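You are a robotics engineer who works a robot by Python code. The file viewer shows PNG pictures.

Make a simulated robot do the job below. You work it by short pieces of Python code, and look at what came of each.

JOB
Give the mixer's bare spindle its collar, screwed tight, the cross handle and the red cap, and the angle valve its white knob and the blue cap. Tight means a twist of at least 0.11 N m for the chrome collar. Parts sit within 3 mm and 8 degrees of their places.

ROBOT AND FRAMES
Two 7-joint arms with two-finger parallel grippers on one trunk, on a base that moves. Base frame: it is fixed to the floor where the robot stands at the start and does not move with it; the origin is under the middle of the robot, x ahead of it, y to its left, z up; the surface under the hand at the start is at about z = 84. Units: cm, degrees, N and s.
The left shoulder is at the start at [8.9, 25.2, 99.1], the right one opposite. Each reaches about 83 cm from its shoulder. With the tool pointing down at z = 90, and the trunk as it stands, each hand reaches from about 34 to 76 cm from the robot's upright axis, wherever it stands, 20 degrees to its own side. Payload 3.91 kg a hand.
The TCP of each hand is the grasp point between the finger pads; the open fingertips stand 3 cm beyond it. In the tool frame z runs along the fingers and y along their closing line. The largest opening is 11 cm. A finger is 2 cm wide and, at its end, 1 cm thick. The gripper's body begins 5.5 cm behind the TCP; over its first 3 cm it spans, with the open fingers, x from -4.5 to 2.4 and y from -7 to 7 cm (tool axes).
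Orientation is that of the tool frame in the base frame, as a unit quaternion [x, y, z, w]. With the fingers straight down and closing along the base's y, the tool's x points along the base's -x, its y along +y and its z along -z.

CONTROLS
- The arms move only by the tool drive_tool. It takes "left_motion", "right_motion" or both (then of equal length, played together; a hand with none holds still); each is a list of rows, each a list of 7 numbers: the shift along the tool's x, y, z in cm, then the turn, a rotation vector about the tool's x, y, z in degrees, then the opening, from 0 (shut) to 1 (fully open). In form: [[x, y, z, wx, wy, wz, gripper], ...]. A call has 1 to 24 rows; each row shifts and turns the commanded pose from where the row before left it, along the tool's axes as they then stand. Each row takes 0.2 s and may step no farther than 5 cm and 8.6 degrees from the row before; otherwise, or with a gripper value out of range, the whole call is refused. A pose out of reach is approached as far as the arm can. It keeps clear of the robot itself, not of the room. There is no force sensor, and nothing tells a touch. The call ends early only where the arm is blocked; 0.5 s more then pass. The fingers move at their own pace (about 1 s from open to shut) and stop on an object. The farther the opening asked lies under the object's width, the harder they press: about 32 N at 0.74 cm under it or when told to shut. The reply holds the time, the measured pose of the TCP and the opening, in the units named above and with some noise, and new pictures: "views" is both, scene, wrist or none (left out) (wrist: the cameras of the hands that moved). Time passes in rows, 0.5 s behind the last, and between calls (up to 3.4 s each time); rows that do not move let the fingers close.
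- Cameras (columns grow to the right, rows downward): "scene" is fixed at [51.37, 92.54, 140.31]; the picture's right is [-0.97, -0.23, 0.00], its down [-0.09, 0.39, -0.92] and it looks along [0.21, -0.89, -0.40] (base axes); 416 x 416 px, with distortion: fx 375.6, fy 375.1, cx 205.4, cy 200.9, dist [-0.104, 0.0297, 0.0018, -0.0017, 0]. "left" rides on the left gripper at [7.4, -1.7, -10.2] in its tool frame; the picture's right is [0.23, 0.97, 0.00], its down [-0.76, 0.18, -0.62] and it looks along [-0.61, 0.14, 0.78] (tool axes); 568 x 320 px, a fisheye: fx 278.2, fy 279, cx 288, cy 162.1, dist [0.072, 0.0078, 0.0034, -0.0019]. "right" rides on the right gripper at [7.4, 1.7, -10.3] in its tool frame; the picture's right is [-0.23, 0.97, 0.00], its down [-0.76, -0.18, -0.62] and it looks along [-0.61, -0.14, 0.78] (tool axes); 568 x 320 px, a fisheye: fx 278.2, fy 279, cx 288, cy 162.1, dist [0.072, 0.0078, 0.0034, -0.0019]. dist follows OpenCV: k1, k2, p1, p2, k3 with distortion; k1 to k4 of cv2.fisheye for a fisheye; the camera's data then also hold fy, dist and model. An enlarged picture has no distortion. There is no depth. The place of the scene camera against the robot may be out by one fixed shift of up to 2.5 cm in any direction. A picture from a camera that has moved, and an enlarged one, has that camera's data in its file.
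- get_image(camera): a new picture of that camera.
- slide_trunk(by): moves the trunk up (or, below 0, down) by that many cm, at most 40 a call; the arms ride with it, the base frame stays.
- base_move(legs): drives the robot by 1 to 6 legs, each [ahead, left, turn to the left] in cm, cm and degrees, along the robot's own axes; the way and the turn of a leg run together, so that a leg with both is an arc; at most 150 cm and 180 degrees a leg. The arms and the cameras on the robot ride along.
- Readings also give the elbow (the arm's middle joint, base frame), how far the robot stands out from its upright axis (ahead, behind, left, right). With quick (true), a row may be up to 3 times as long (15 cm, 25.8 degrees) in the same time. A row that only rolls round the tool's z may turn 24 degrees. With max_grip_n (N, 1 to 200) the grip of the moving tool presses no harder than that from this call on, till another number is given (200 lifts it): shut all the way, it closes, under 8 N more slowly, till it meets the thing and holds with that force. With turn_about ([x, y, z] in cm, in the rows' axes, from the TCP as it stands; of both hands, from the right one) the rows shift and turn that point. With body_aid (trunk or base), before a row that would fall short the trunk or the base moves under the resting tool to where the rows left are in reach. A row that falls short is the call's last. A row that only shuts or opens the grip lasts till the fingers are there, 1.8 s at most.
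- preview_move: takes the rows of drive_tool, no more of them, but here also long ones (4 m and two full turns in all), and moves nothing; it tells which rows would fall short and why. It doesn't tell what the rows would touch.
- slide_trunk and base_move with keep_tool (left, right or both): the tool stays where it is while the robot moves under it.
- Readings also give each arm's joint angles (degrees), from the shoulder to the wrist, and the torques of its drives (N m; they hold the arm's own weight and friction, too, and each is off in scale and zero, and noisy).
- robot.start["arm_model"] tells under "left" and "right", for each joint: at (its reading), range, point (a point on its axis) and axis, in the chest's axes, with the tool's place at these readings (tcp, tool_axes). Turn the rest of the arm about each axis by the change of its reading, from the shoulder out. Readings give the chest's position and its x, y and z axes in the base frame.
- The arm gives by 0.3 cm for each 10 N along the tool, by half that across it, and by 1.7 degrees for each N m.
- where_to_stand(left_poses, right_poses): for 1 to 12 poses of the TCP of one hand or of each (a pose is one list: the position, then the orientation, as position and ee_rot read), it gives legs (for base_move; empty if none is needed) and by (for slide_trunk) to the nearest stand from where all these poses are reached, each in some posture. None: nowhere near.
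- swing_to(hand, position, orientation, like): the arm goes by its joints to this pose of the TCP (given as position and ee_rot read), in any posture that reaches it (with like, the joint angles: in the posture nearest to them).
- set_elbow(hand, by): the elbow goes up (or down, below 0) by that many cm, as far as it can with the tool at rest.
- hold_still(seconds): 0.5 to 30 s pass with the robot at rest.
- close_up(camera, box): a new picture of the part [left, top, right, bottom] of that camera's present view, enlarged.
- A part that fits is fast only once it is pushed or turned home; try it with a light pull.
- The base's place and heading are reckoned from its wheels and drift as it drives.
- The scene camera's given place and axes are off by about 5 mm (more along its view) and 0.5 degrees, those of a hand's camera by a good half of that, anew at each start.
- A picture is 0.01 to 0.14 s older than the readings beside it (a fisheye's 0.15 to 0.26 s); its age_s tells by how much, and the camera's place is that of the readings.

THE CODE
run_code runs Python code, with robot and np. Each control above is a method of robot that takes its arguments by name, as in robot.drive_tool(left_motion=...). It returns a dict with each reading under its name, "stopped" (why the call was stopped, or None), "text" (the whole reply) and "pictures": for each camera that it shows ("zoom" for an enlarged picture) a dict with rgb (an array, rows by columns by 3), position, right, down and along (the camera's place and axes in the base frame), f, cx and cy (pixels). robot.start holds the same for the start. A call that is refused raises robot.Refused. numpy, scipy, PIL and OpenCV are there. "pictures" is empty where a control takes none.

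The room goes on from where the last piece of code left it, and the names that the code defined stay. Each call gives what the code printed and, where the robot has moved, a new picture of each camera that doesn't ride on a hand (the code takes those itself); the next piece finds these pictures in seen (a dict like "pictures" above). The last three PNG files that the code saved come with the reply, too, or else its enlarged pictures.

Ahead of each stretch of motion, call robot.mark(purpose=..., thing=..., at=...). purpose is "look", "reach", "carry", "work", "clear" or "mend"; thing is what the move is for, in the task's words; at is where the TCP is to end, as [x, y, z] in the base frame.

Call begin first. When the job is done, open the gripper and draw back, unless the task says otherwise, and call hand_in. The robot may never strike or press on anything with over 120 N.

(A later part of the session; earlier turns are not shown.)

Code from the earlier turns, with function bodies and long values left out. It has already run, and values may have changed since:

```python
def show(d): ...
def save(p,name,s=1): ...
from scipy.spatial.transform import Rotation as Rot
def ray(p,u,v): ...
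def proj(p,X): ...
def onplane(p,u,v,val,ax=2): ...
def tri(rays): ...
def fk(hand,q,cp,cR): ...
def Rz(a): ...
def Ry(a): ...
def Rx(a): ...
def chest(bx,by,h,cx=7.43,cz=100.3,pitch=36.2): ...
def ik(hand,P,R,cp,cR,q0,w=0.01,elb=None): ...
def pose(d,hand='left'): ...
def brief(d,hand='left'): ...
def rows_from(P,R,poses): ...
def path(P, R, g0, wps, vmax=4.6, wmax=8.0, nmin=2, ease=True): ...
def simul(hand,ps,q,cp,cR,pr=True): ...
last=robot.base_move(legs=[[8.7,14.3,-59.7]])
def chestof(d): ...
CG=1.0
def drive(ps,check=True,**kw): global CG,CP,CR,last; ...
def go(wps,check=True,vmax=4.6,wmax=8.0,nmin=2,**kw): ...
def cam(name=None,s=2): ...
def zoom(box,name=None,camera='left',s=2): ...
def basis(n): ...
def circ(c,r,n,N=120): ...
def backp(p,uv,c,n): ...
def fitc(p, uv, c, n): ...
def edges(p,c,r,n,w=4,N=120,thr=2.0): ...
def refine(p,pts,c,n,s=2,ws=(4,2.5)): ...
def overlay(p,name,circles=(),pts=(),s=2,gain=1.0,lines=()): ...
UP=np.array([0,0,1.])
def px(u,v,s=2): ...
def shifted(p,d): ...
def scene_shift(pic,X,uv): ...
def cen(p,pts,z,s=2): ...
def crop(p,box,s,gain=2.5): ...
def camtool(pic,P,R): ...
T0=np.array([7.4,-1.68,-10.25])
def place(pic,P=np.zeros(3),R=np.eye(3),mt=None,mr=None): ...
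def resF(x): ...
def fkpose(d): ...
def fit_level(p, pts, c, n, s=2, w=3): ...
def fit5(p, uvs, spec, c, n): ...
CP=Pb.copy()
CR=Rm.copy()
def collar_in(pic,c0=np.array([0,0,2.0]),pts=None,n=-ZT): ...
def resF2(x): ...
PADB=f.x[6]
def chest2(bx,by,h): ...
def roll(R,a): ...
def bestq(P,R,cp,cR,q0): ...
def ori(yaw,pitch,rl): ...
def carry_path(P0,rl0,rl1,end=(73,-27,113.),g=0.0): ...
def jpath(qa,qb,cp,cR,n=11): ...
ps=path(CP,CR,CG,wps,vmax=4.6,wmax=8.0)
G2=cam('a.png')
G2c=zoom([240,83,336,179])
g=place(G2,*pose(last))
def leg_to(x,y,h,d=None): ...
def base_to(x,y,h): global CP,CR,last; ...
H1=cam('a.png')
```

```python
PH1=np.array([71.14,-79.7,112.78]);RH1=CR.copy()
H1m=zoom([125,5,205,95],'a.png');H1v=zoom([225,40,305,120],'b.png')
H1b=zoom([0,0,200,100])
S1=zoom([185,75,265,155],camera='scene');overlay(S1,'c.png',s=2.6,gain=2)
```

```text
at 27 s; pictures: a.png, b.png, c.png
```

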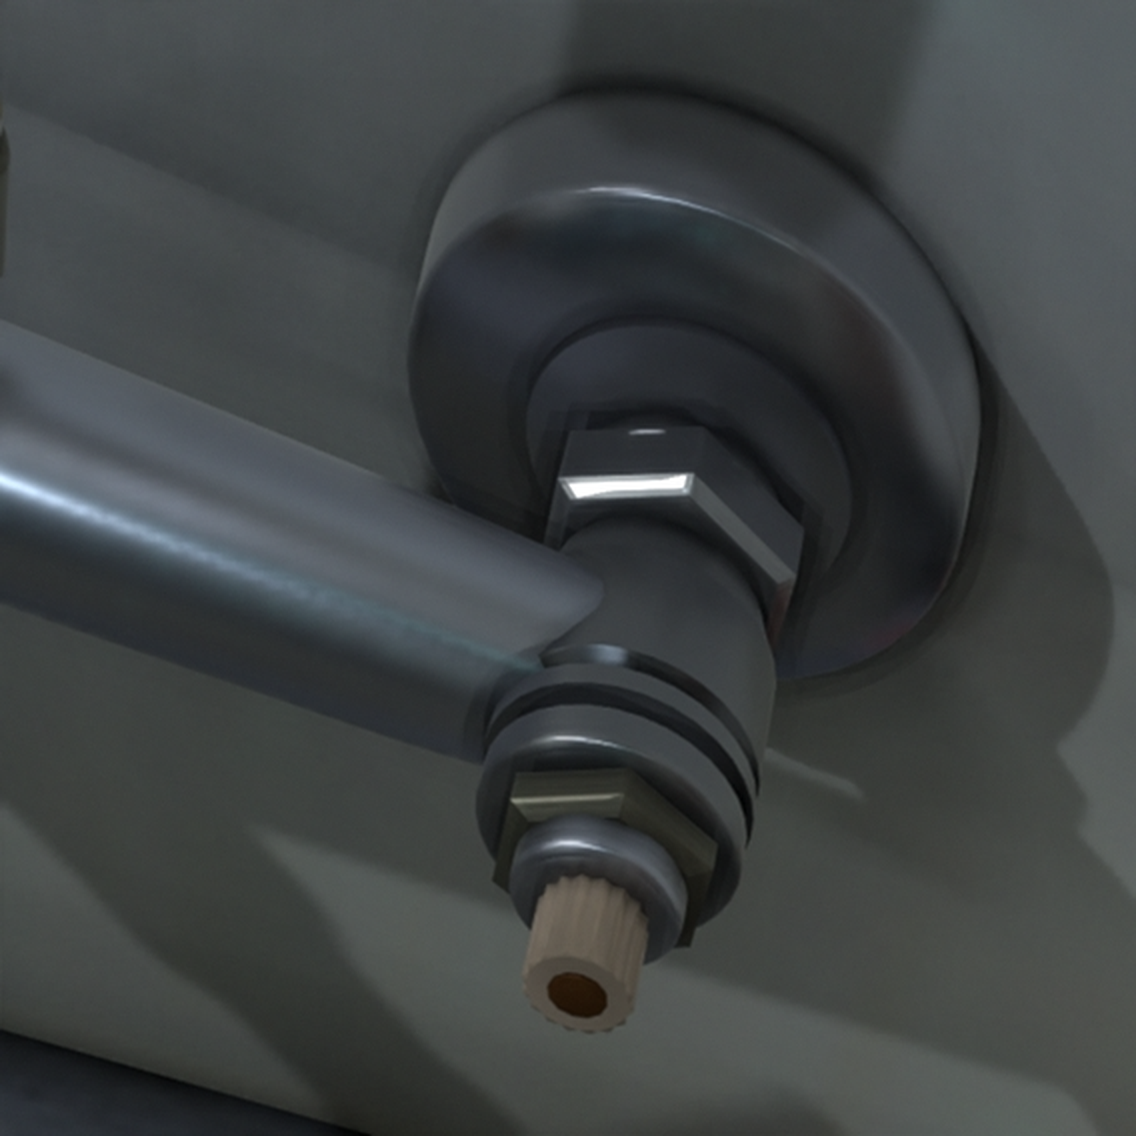

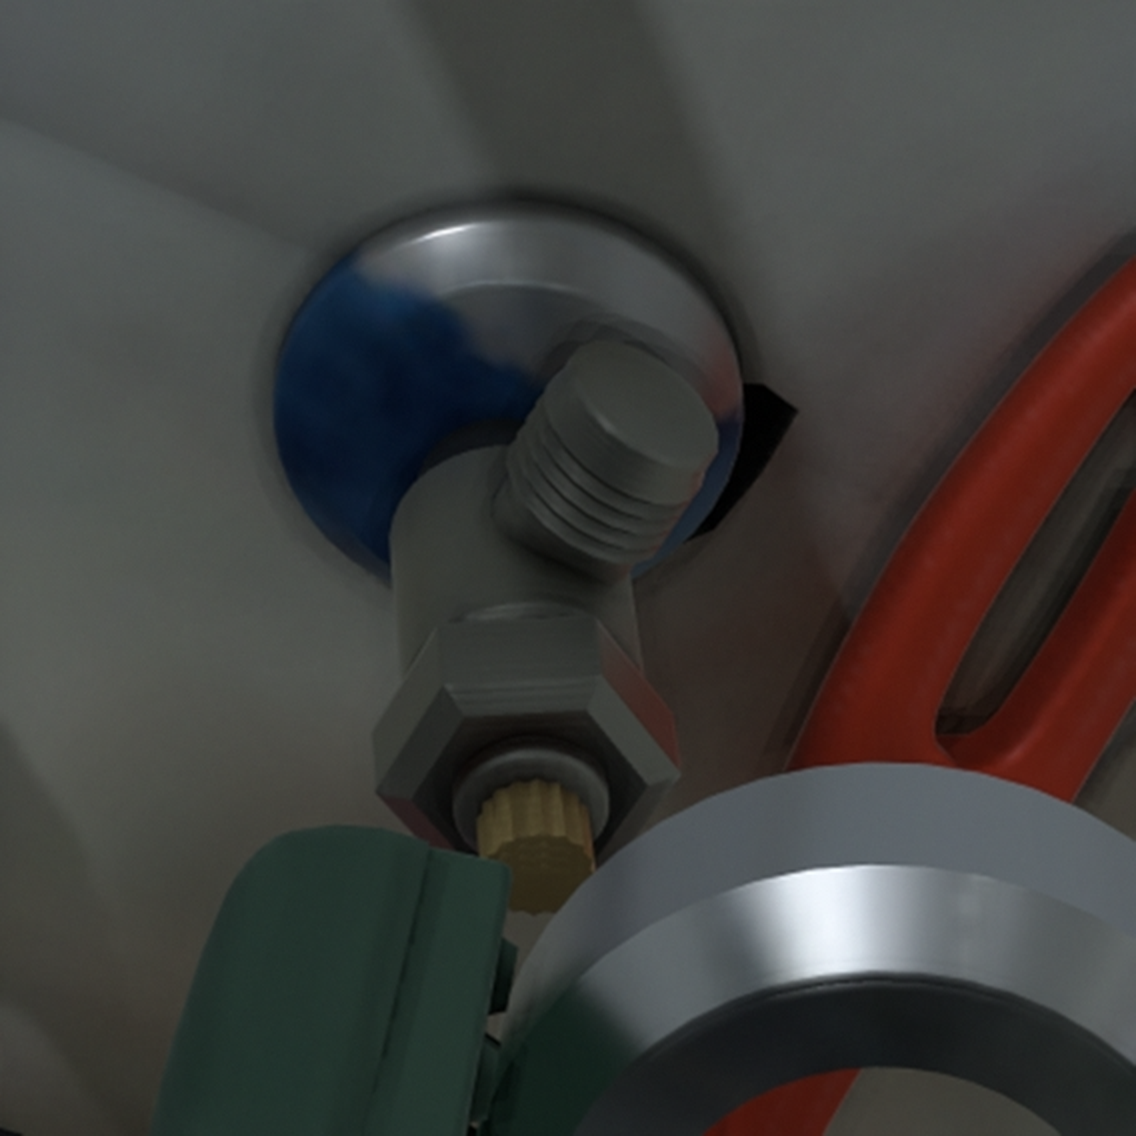

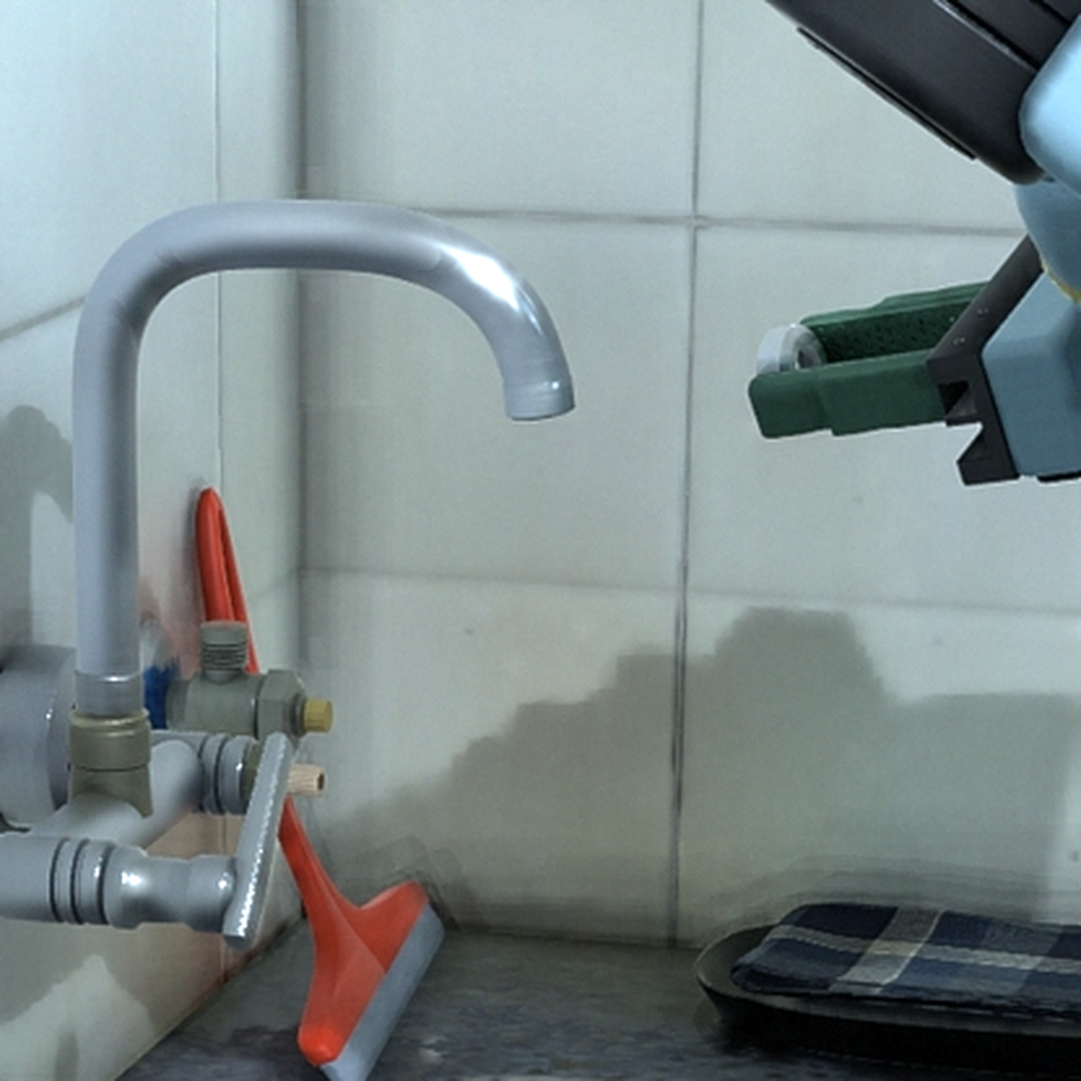

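```python
X=np.array([PH1+RH1@np.array([0,0,2.0])])
dS3,res=scene_shift(S1,X,np.array([px(802,356,2.6)]));print(dS3,res)
S1s=shifted(S1,dS3);h1m=place(H1m,PH1,RH1);h1v=place(H1v,PH1,RH1);h1=place(H1,PH1,RH1)
TIP,e=tri([ray(h1m,*px(578,994)),ray(S1s,*px(322,781,2.6))]);print(TIP,e)
VT,e=tri([ray(h1v,*px(538,874)),ray(S1s,*px(330,717,2.6))]);print(VT,e)
print('squeegee top',tri([ray(h1,*px(636,106)),ray(S1s,*px(208,490,2.6))]))
print('sq corner',tri([ray(h1,*px(398,315)),ray(S1s,*px(330,1080,2.6))]))
print('tile cross far wall',tri([ray(h1,*px(921,244)),ray(S1s,*px(683,590,2.6))]))
print('corner',tri([ray(h1,*px(822,95)),ray(S1s,*px(300,568,2.6))]))
# horizontal directions from lines
def linedir(p,a,b):
    n=np.cross(ray(p,*a)[1],ray(p,*b)[1]);d=np.cross(n,UP);d/=np.linalg.norm(d);return np.degrees(np.arctan2(d[1],d[0]))%180
print('wall foot',linedir(h1,px(60,143),px(455,245)),'bar top',linedir(h1m,px(0,321),px(555,548)),'bar bottom',linedir(h1m,px(0,603),px(480,763)))
print('tile',linedir(h1,px(685,0),px(820,93)),'far wall tile',linedir(h1,px(825,98),px(1040,450)))
```

```text
[-1.519  0.829 -1.758] [-0.004  0.014  0.144  0.099 -0.527]
[ 88.861 -75.12   98.136] [0.2948951328025728, 0.294895132802568]
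[ 91.857 -89.393  97.212] [0.32996789935708937, 0.3299678993570847]
squeegee top (array([ 98.215, -96.086, 104.36 ]), [0.3047214481174921, 0.30472144811748925])
sq corner (array([ 90.306, -84.642,  83.963]), [0.2327072787063686, 0.23270727870636732])
tile cross far wall (array([  80.71 , -105.608,  106.792]), [7.474732694096288, 7.474732694096298])
corner (array([  96.672, -106.584,  106.62 ]), [7.327106164431839, 7.327106164431871])
wall foot 87.03086969474337 bar top 85.9937659549118 bar bottom 89.1364168082991
tile 90.53236592075518 far wall tile 7.992467902649311
at 27 s; pictures: none, as the robot has not moved
```

```python
print('far wall',tri([ray(h1,*px(921,244)),ray(S1s,*px(697,222,2.6))]),tri([ray(h1,*px(718,203)),ray(S1s,*px(300,568,2.6))]),tri([ray(h1,*px(822,95)),ray(S1s,*px(300,200,2.6))]),tri([ray(h1,*px(715,203)),ray(S1s,*px(302,915,2.6))]))
print('nozzle',onplane(S1s,*px(540,410,2.6),-67,1))
HD=-2.7
def axis(h): return np.array([np.cos(np.radians(h)),np.sin(np.radians(h)),0])
CP=PH1.copy()
tgt=TIP-6.2*axis(HD)
wps=[(np.array([75.5,-76.5,102.5]),ori(-8,87,-190),0),(tgt,ori(HD,90,-188),0)]
ps=path(CP,CR,CG,wps,vmax=3.5)
print(len(ps),robot.preview_move(left_motion=rows_from(CP,CR,ps[:24]))['text'])
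o=simul('left',ps,np.array(last['left_joint angles']),*chestof(last))
```

```text
far wall (array([  81.075, -107.595,  113.645]), [0.37366961257082737, 0.37366961257078546]) (array([  98.035, -110.451,   98.842]), [0.5147330307114113, 0.5147330307114388]) (array([  97.387, -108.616,  113.609]), [0.07019660651491695, 0.07019660651493537]) (array([ 101.863, -116.441,   88.506]), [7.109897542241917, 7.109897542241918])
nozzle [ 79.612 -67.    112.375]
7 every row is in reach
[ 71. -79. 111.] [   8.  127.   15.  131. -145.   93.  139.] 0.0 elbow [ 64. -48. 129.]
[ 72. -78. 108.] [   2.  128.   13.  131. -149.   98.  143.] 0.0 elbow [ 64. -50. 128.]
[ 74. -77. 105.] [  -4.  129.   11.  129. -152.  101.  146.] 0.0 elbow [ 65. -52. 127.]
[ 76. -76. 102.] [ -11.  129.    9.  126. -154.  103.  149.] 0.0 elbow [ 65. -54. 125.]
[ 78. -76. 100.] [ -15.  128.    8.  121. -157.  102.  150.] 0.0 elbow [ 66. -54. 124.]
[ 81. -75.  99.] [ -18.  128.    7.  115. -158.  100.  151.] 0.0 elbow [ 66. -54. 123.]
[ 83. -75.  98.] [ -19.  127.    6.  113. -159.   99.  151.] 0.0 elbow [ 66. -55. 122.]
at 27 s; pictures: scene
```

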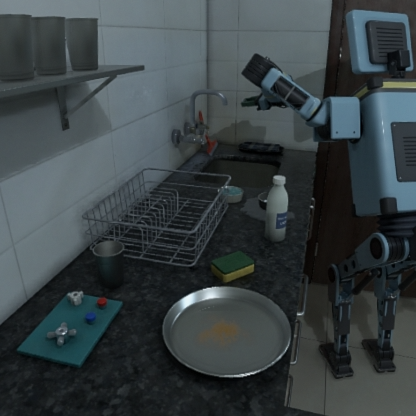

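```python
robot.mark(purpose='carry',thing='chrome collar to the mixer spindle',at=[float(x) for x in tgt])
drive(ps)
H2=cam('a.png');dH2=last
print(CP,fkpose(last)[0],H2['position']-CR@T0)
uv=proj(place(H2,CP,CR),TIP)[0];print(uv)
H2m=zoom([uv[0]-50,uv[1]-60,uv[0]+50,uv[1]+40],'b.png')
H2c=zoom([240,83,336,179])
S2=zoom([180,105,250,175],camera='scene');overlay(S2,'c.png',s=2.6,gain=2)
```

```text
at [ 82.51 -74.67  98.15] err [-0.158  0.158  0.014] rot err [0.3  0.05 0.02] open 3.26 q [-18.6, 127.3, 6.1, 113.0, -158.6, 98.8, 150.4] tau [14.55, 8.31, 5.13, -2.25, -0.59, 0.84, -0.1] elbow [66.28, -54.48, 121.99]
[ 82.668 -74.828  98.136] [ 82.536 -74.825  98.214] [ 82.602 -74.823  98.156]
[287.865  96.419]
at 29 s; pictures: scene, a.png, b.png, c.png
```

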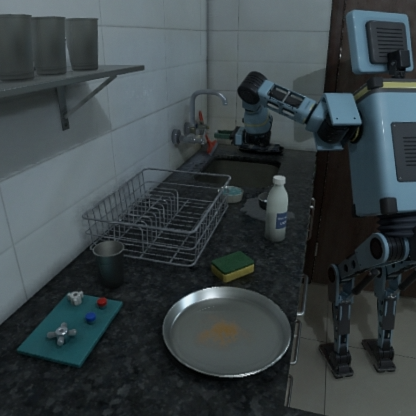

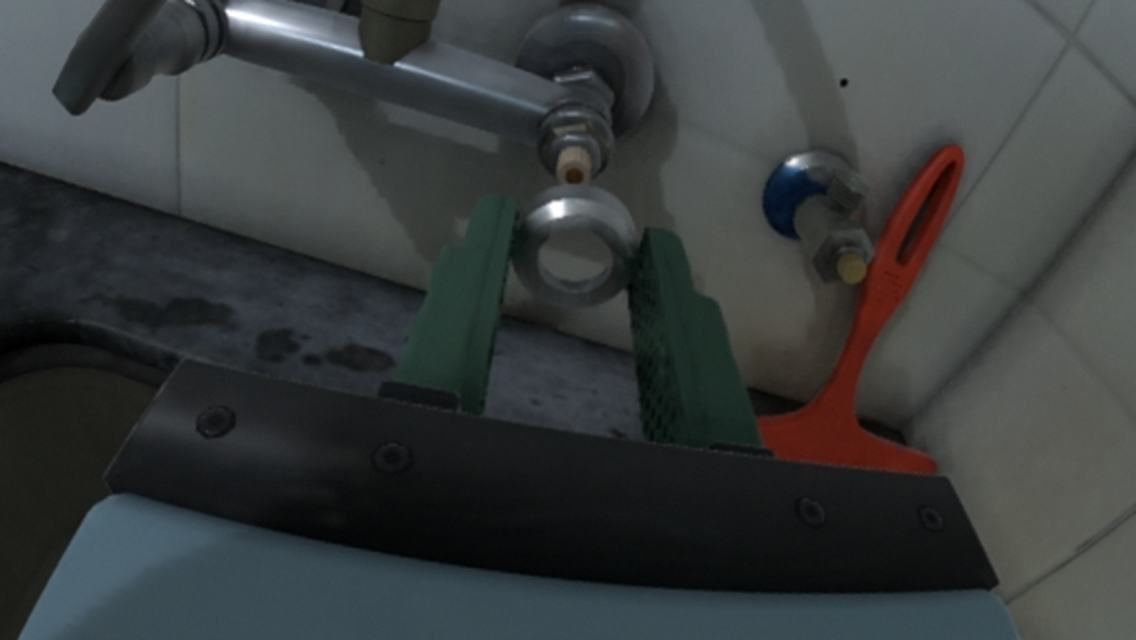

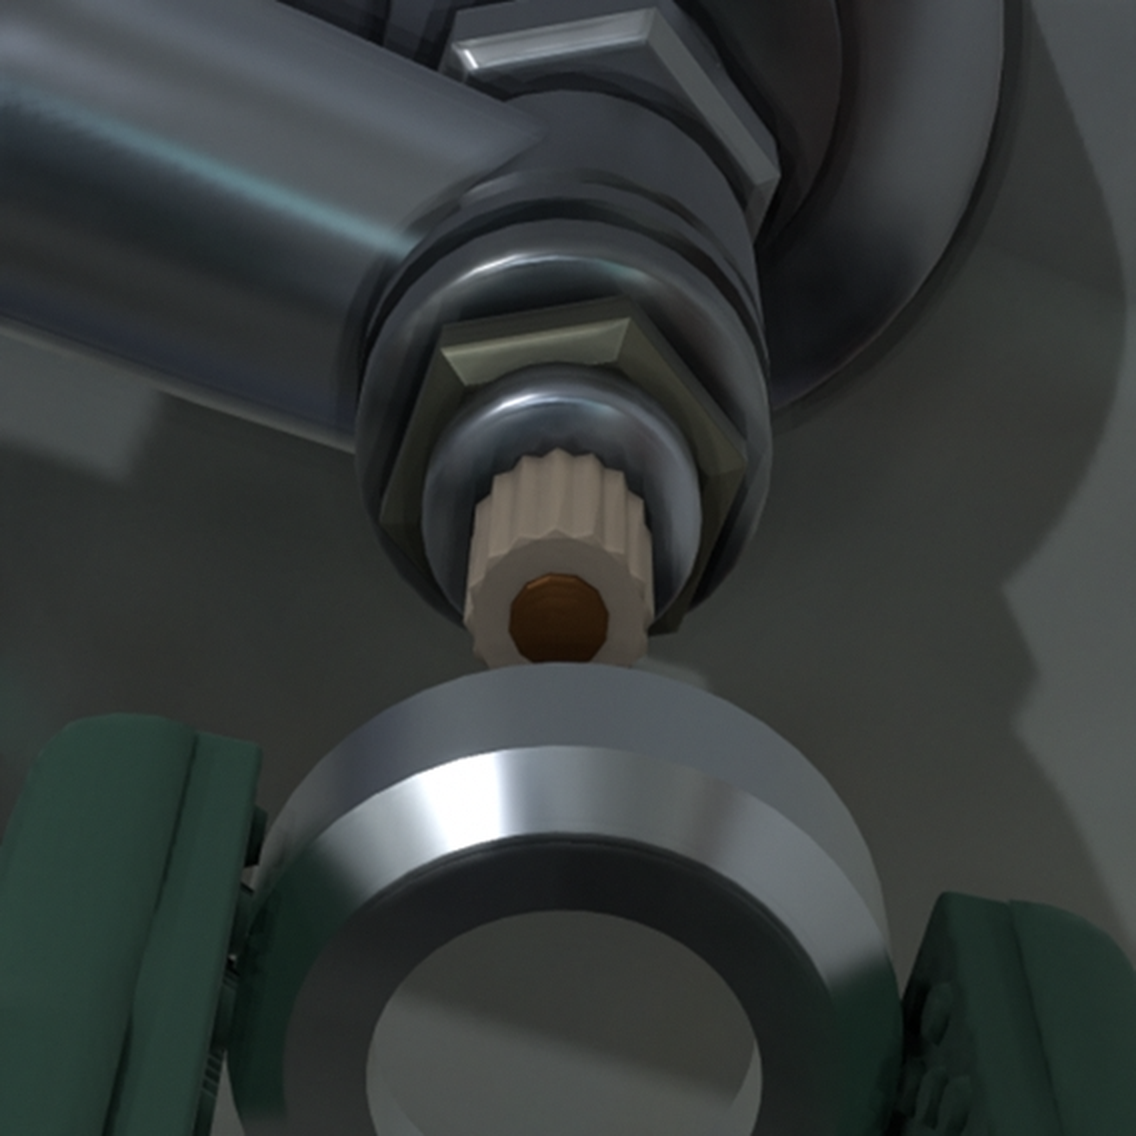

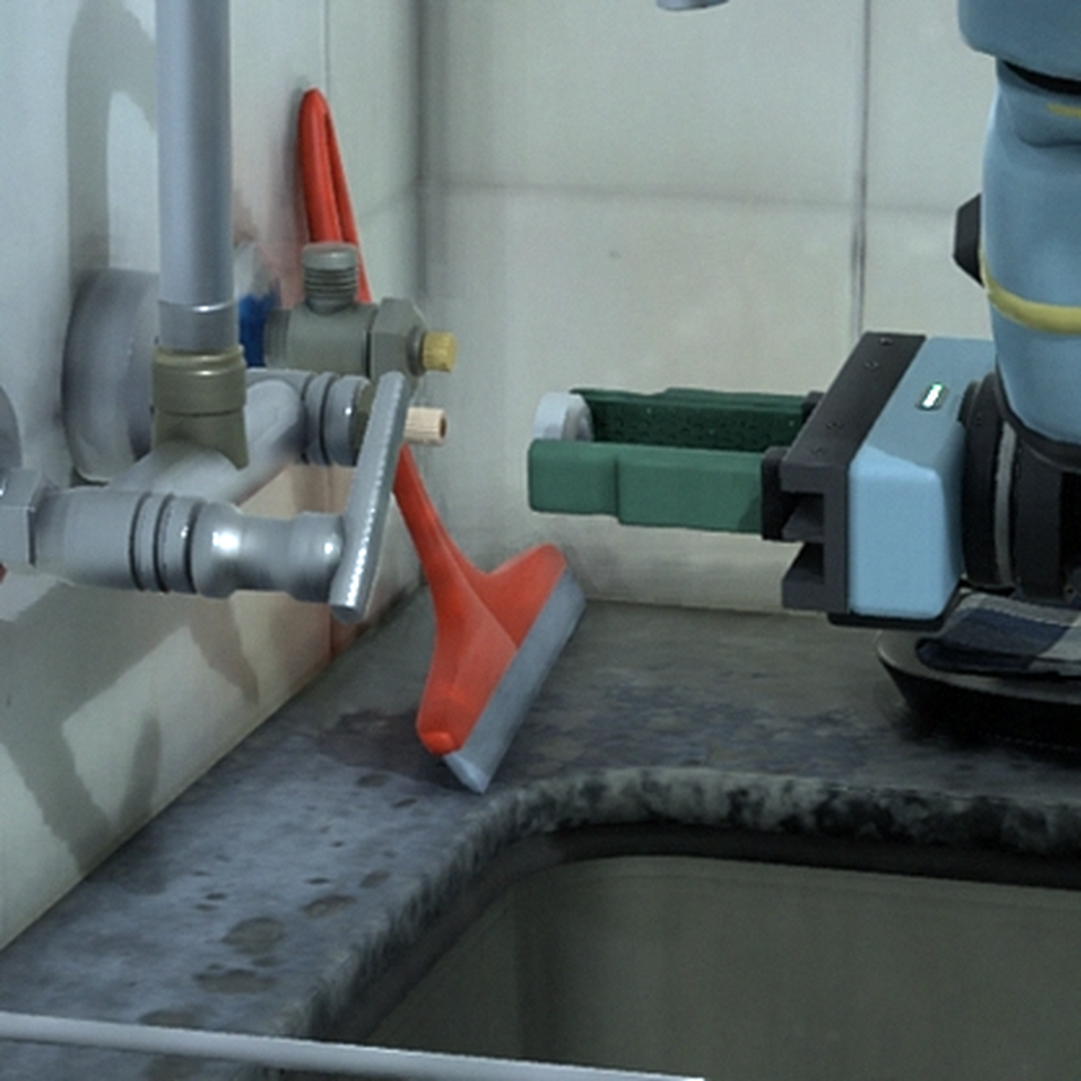

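```python
PH2=np.array([82.56,-74.78,98.17]);RH2=Rot.from_rotvec(np.radians([0.15,0.03,0.01])).as_matrix()@CR
H2f=zoom([240,0,340,90]);H2v=zoom([365,60,465,160]);H2l=zoom([0,0,280,160])
S2z=zoom([196,120,231,155],camera='scene')
def cmodel(P,R):
    z=R[:,2];return [(P+R@[0.03,0,2.0],0.95,z),(P+R@[0.03,0,2.0],1.35,z),(P+R@[0.03,0,2.25],1.65,z),(P+R@[0.03,0,3.12],1.65,z)]
def fingers(P,R,o):
    L=[]
    for s in(-1,1):
        y=s*(o/2+PADB)
        L.append([P+R@np.array(v) for v in([0.97,y,-5],[0.97,y,3],[-0.97,y,3],[-0.97,y,-5])])
    return L
overlay(shifted(S2z,dS3),'a.png',circles=cmodel(PH2,RH2),lines=fingers(PH2,RH2,3.26),s=2.6,gain=2)
overlay(H2f,'b.png',gain=1.8);overlay(H2v,'c.png',gain=1.8)
```

```text
at 29 s; pictures: a.png, b.png, c.png
```

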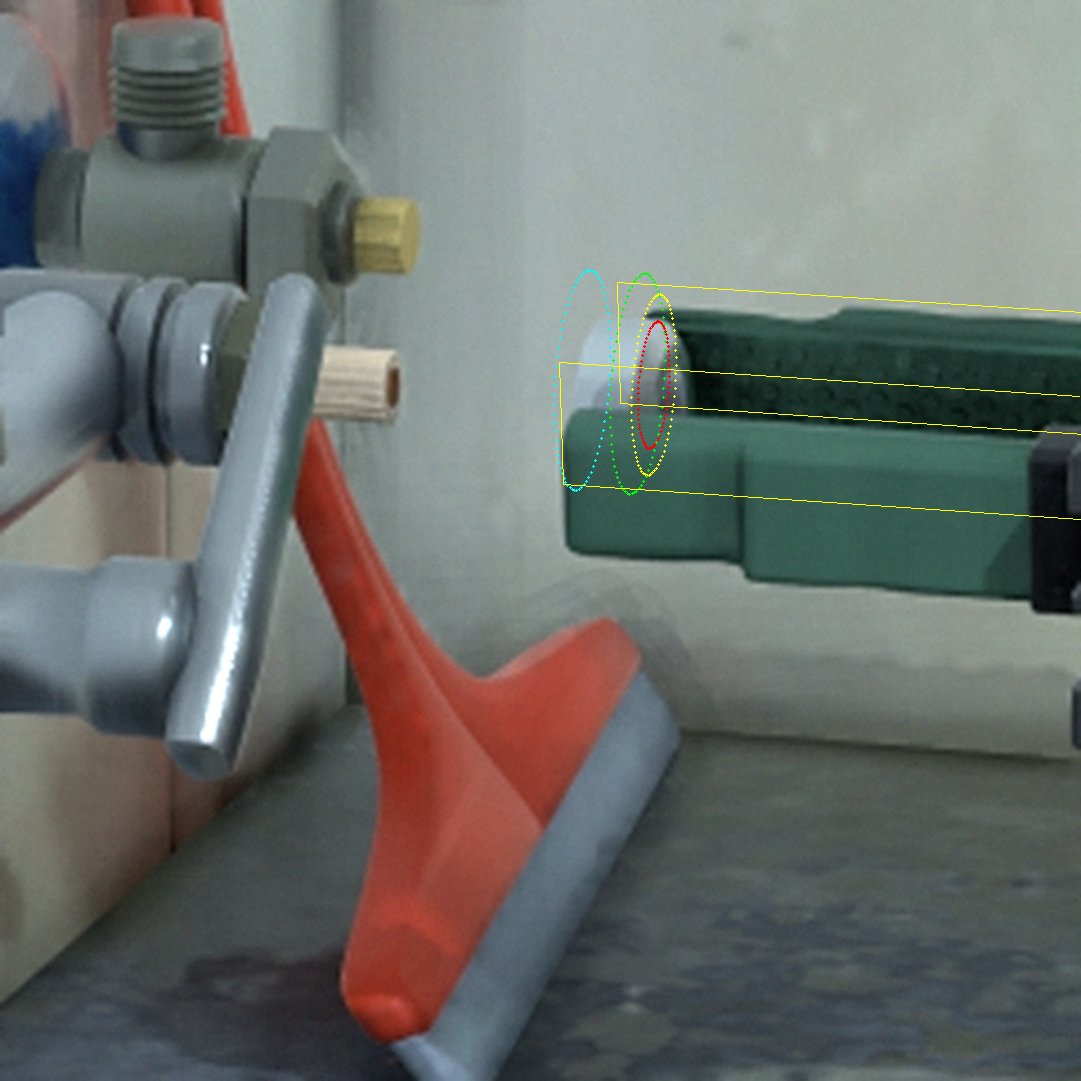

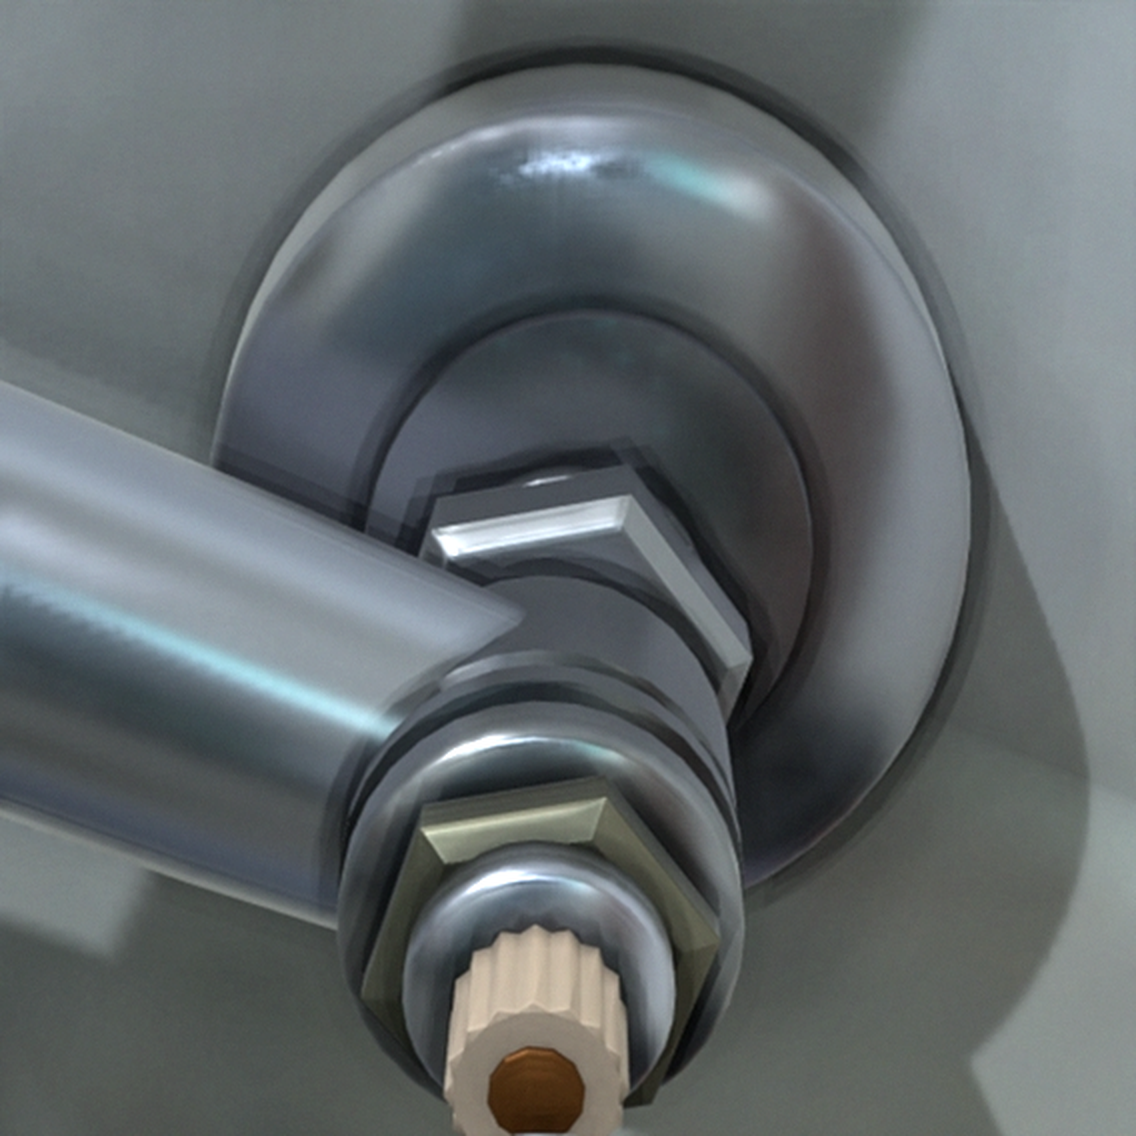

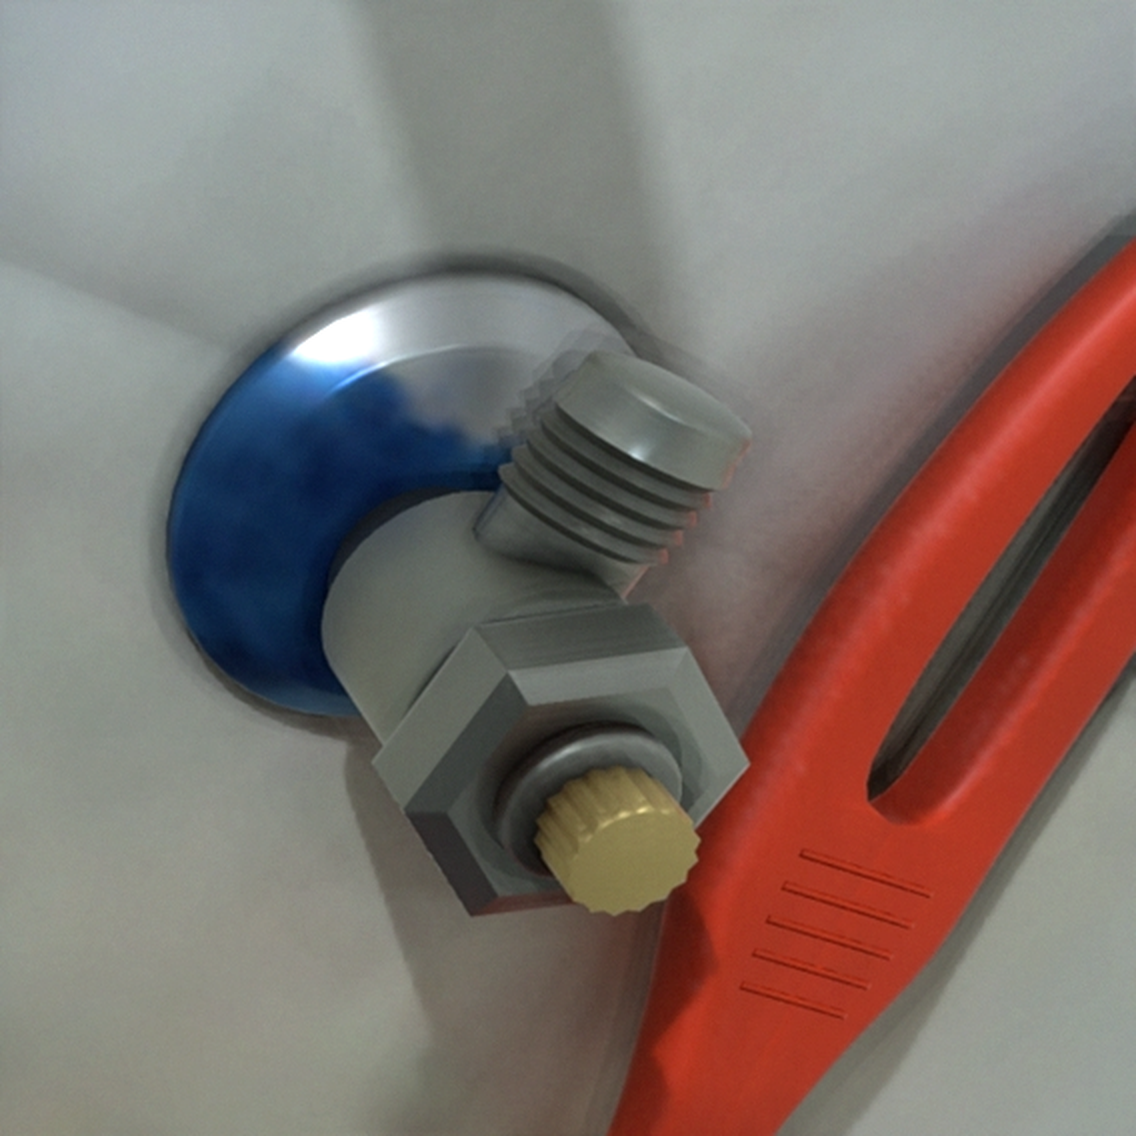

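```python
pc=shifted(S2z,dS3);X=np.array([PH2+RH2@[0.03,0,2.0]]);uv0=proj(pc,X)[0]
dS4,res=scene_shift(S2z,X,np.array([uv0+np.array([14,43])/2.6]));print(dS4)
s2=shifted(S2z,dS4)
h2m=place(H2m,PH2,RH2);h2f=place(H2f,PH2,RH2);h2v=place(H2v,PH2,RH2);h2=place(H2,PH2,RH2)
n=-axis(HD)
c,r_,e,uv=refine(h2m,[(510,620),(558,573),(608,620),(535,657),(585,657)],TIP,n);print(c,r_,e)
uvh=proj(h2m,c)[0];print(uvh*2)
TIP2,e=tri([ray(h2m,*uvh),ray(s2,*px(393,386,2.6))]);print(TIP2,e,'tool',RH2.T@(TIP2-PH2))
c1=refine(h1m,[(548,994),(576,972),(607,995),(580,1016)],TIP,n)[0]
print('hand-hand',tri([ray(h2m,*uvh),ray(h1m,*proj(h1m,c1)[0])]))
print('hole r',fitc(h2m,uv,TIP2,n))
# flange inner ring, gives the axis direction
ptsF=[(366,525),(420,385),(590,310),(760,385),(811,540),(790,650)]
ptsF1=[(527,420),(570,345),(650,321),(780,370),(850,490)]
ca=fitc(h2f,[px(*q) for q in ptsF],TIP2-8*n,n);cb=fitc(h1m,[px(*q) for q in ptsF1],TIP2-8*n,n);print(ca,cb)
for L in(7,8,9):
    c=fitc(h2f,[px(*q) for q in ptsF],TIP2-L*n,n)[0];d=c-TIP2;print(L,np.degrees(np.arctan2(d[1],d[0])),d[2])
print('wall foot',linedir(h2,px(0,160),px(420,290)),linedir(h2,px(0,160),px(805,402)))
overlay(s2,'a.png',circles=cmodel(PH2,RH2)+[(TIP2,0.55,n)],lines=fingers(PH2,RH2,3.26),s=2.6,gain=2)
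overlay(H2l,'b.png',gain=1.8)
```

```text
[-1.309  0.907 -1.09 ]
[ 88.874 -74.844  98.63 ] 0.29602928358580366 0.003632704997629632
[557.612 620.358]
[ 88.844 -74.837  98.627] [0.014852915931088057, 0.014852915931052962] tool [ 0.489 -0.173  6.279]
hand-hand (array([ 88.838, -74.971,  98.603]), [0.1345248615413977, 0.1345248615414182])
hole r (array([ 88.844, -74.838,  98.643]), np.float64(0.2954736387462717), 0.003625132011457588)
(array([ 96.836, -75.189,  99.739]), np.float64(1.7838076684809028), 0.016106269714626698) (array([ 96.82 , -75.537,  99.902]), np.float64(1.784458486613505), 0.009233017517097597)
7 -1.6904303529293085 1.3397715697059738
8 -2.51943219679346 1.112099323418434
9 -3.164326350627684 0.8844322539764846
wall foot 87.13325941595612 87.52639075195455
at 29 s; pictures: a.png, b.png
```

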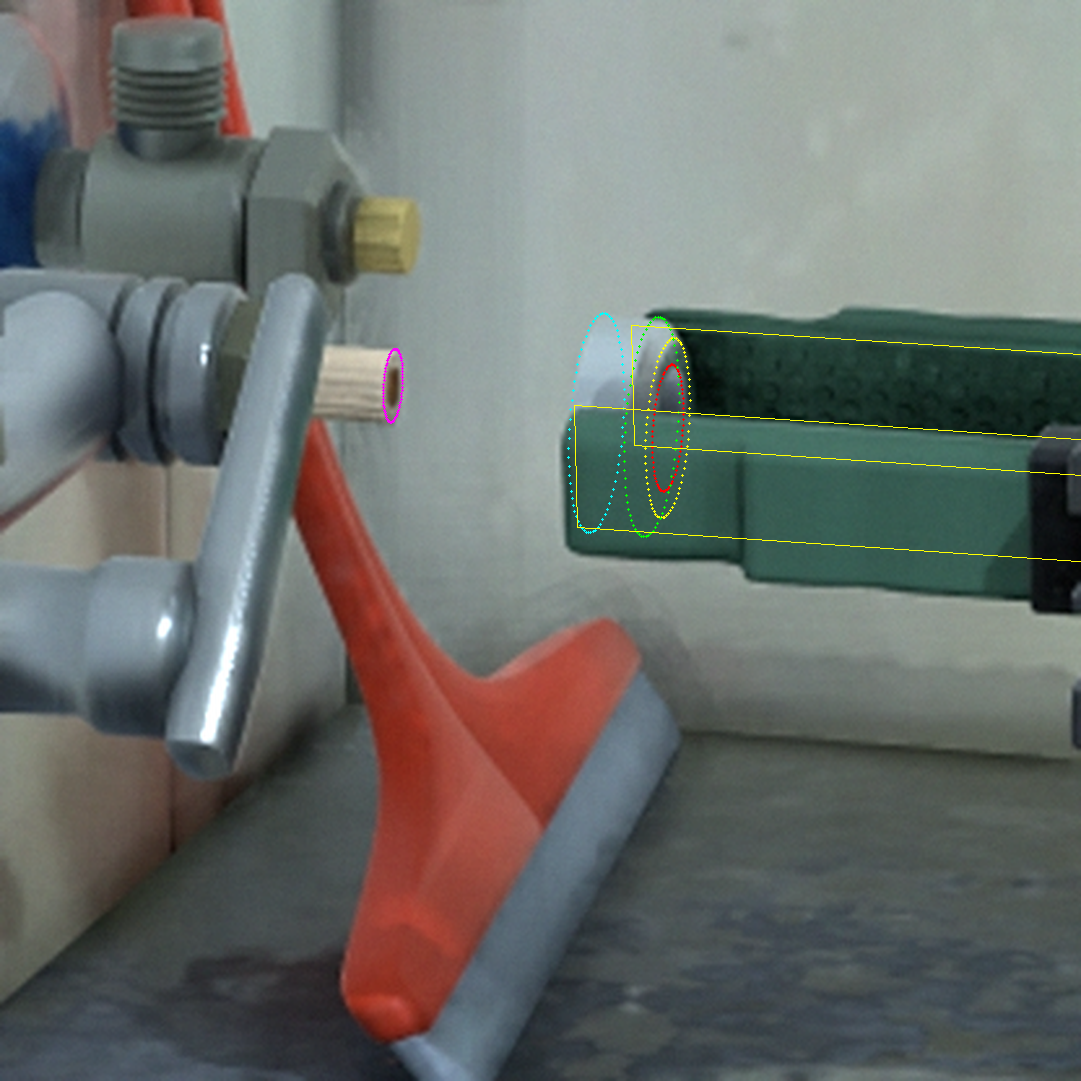

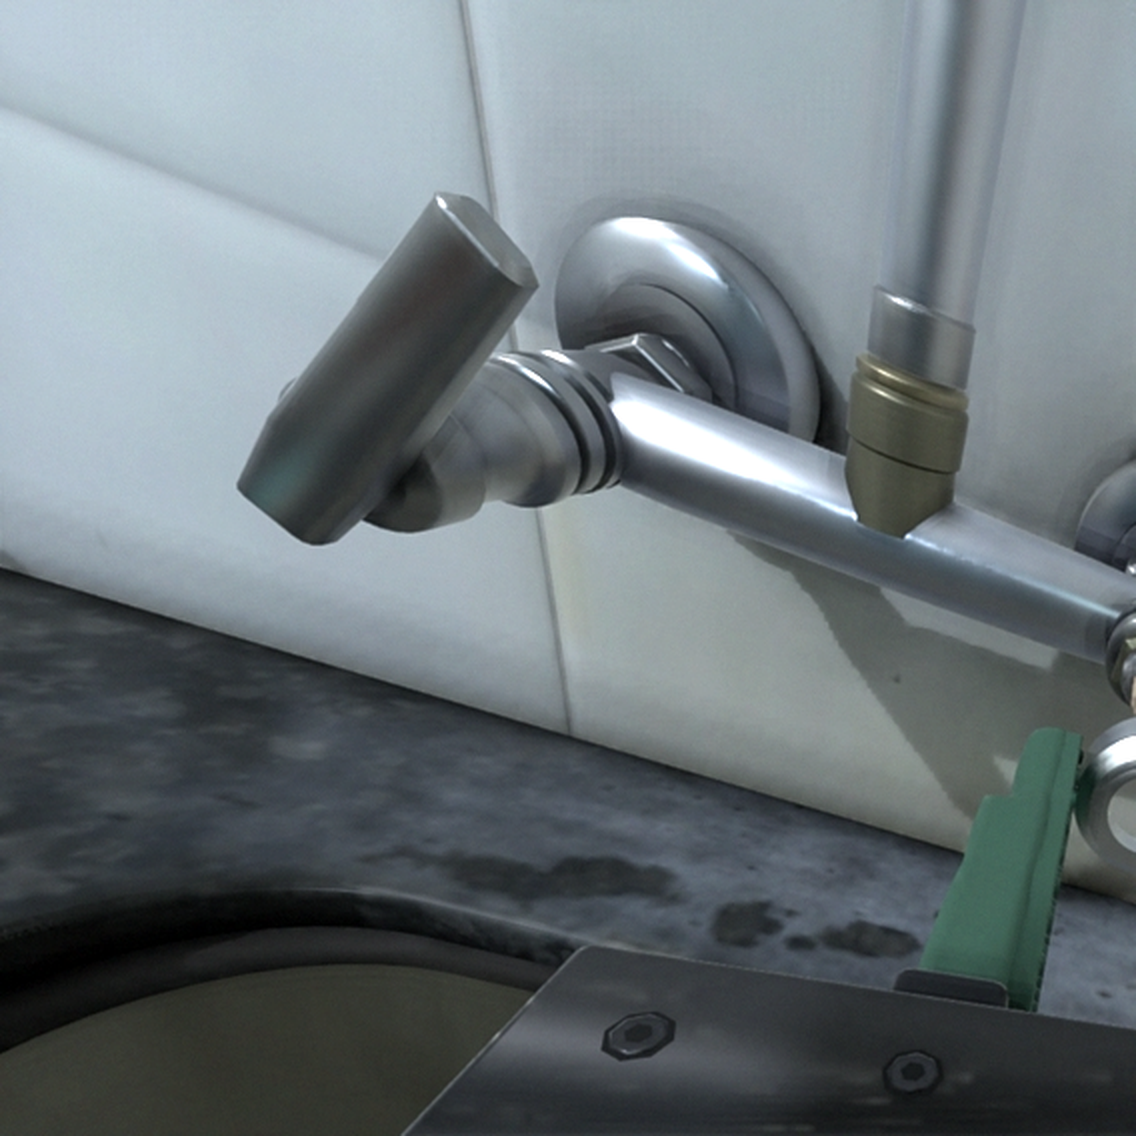

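```python
HD=-2.6;n=-axis(HD);AX=axis(HD)
def lvl(p,pts,c=None): 
    q,e=fit_level(p,pts,TIP2 if c is None else c,n,w=0);return q.round(3),round(e,4)
print('teeth tip',lvl(h2m,[(558,531),(521,537),(594,537),(488,560),(628,561),(465,628),(655,622)]))
print('teeth root',lvl(h2m,[(560,449),(524,455),(594,455),(495,476),(624,475)]))
print('boss back',lvl(h2m,[(560,365),(470,402),(650,398),(423,505),(701,510)]))
print('hex front',lvl(h2m,[(466,385),(616,361),(712,477)]))
print('hex chamfer',lvl(h2m,[(441,349),(631,318),(748,465),(382,524)]))
print('hex back',lvl(h2m,[(443,324),(627,296),(745,440)]))
print('body front',lvl(h2m,[(560,254),(440,293),(680,287)]))
print('body ring1',lvl(h2m,[(560,219),(420,272),(700,268),(370,350),(757,350)]))
print('body rear',lvl(h2m,[(510,98),(570,90),(680,130),(740,200)]))
T1=c1.copy();T1=onplane(h1m,*proj(h1m,c1)[0],TIP2[2])
print(T1)
print('teeth root',lvl(h1m,[(581,875),(561,877),(603,880),(545,886),(640,901)],T1))
print('boss back',lvl(h1m,[(583,816),(530,835),(650,838),(683,885)],T1))
print('hex front',lvl(h1m,[(530,822),(617,817),(686,880)],T1))
print('hex chamfer',lvl(h1m,[(510,798),(622,793),(712,874),(690,945),(494,880)],T1))
print('hex back',lvl(h1m,[(514,773),(628,768),(717,845)],T1))
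print('body ring1',lvl(h1m,[(585,703),(500,735),(700,757)],T1))
print('body rear',lvl(h1m,[(580,533),(640,518),(720,555),(765,615)],T1))
for q in((222,385),(163,380),(250,385)): print(onplane(s2,*px(*q,2.6),-74.84+1.0,1))
```

```text
teeth tip (array([-0.009,  0.556]), 0.0044)
teeth root (array([-1.315,  0.55 ]), 0.0047)
boss back (array([-1.801,  0.88 ]), 0.0207)
hex front (array([-1.752,  0.983]), 0.0126)
hex chamfer (array([-2.035,  1.181]), 0.0197)
hex back (array([-2.306,  1.217]), 0.004)
body front (array([-2.378,  1.378]), 0.0191)
body ring1 (array([-3.091,  1.385]), 0.0194)
body rear (array([-5.676,  1.491]), 0.0028)
[ 88.748 -75.093  98.627]
teeth root (array([-1.269,  0.564]), 0.0092)
boss back (array([-1.944,  0.825]), 0.0261)
hex front (array([-1.936,  0.895]), 0.0045)
hex chamfer (array([-2.007,  1.174]), 0.0011)
hex back (array([-2.407,  1.204]), 0.0076)
body ring1 (array([-3.213,  1.292]), 0.0222)
body rear (array([-6.793,  1.272]), 0.0368)
[ 91.285 -73.84   98.722]
[ 92.212 -73.84   98.748]
[ 90.845 -73.84   98.746]
at 29 s; pictures: none, as the robot has not moved
```

```python
CC=np.array([0.03,0,2.0])
def tcp_for(tip,depth,R,off=None): return tip+depth*AX-R@(CC if off is None else off)
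CP=PH2.copy();CR=RH2.copy()
R1=ori(HD,90,-188)
go([(tcp_for(TIP2,-2.2,R1),R1,0),(tcp_for(TIP2,0.3,R1),R1,0)],vmax=1.2)
H3=cam();H3c=zoom([240,75,336,171],'a.png');dH3=last
S3z=zoom([196,120,231,155],camera='scene')
overlay(shifted(S3z,dS4),'b.png',circles=cmodel(CP,CR)+[(TIP2,0.55,n)],lines=fingers(CP,CR,3.26),s=2.6,gain=2)
print(CP,fkpose(last)[0],H3['position']-CR@T0)
```

```text
at [ 87.34 -74.67  98.48] err [ 0.194  0.094 -0.117] rot err [-0.28 -0.19 -0.15] open 3.26 q [-18.8, 125.9, 4.2, 105.0, -160.7, 90.9, 149.3] tau [14.69, 9.01, 4.59, -2.48, -0.79, 0.71, -0.02] elbow [66.81, -53.66, 121.58]
[ 87.146 -74.764  98.597] [ 87.231 -74.77   98.564] [ 87.387 -74.646  98.496]
at 31 s; pictures: scene, a.png, b.png
```

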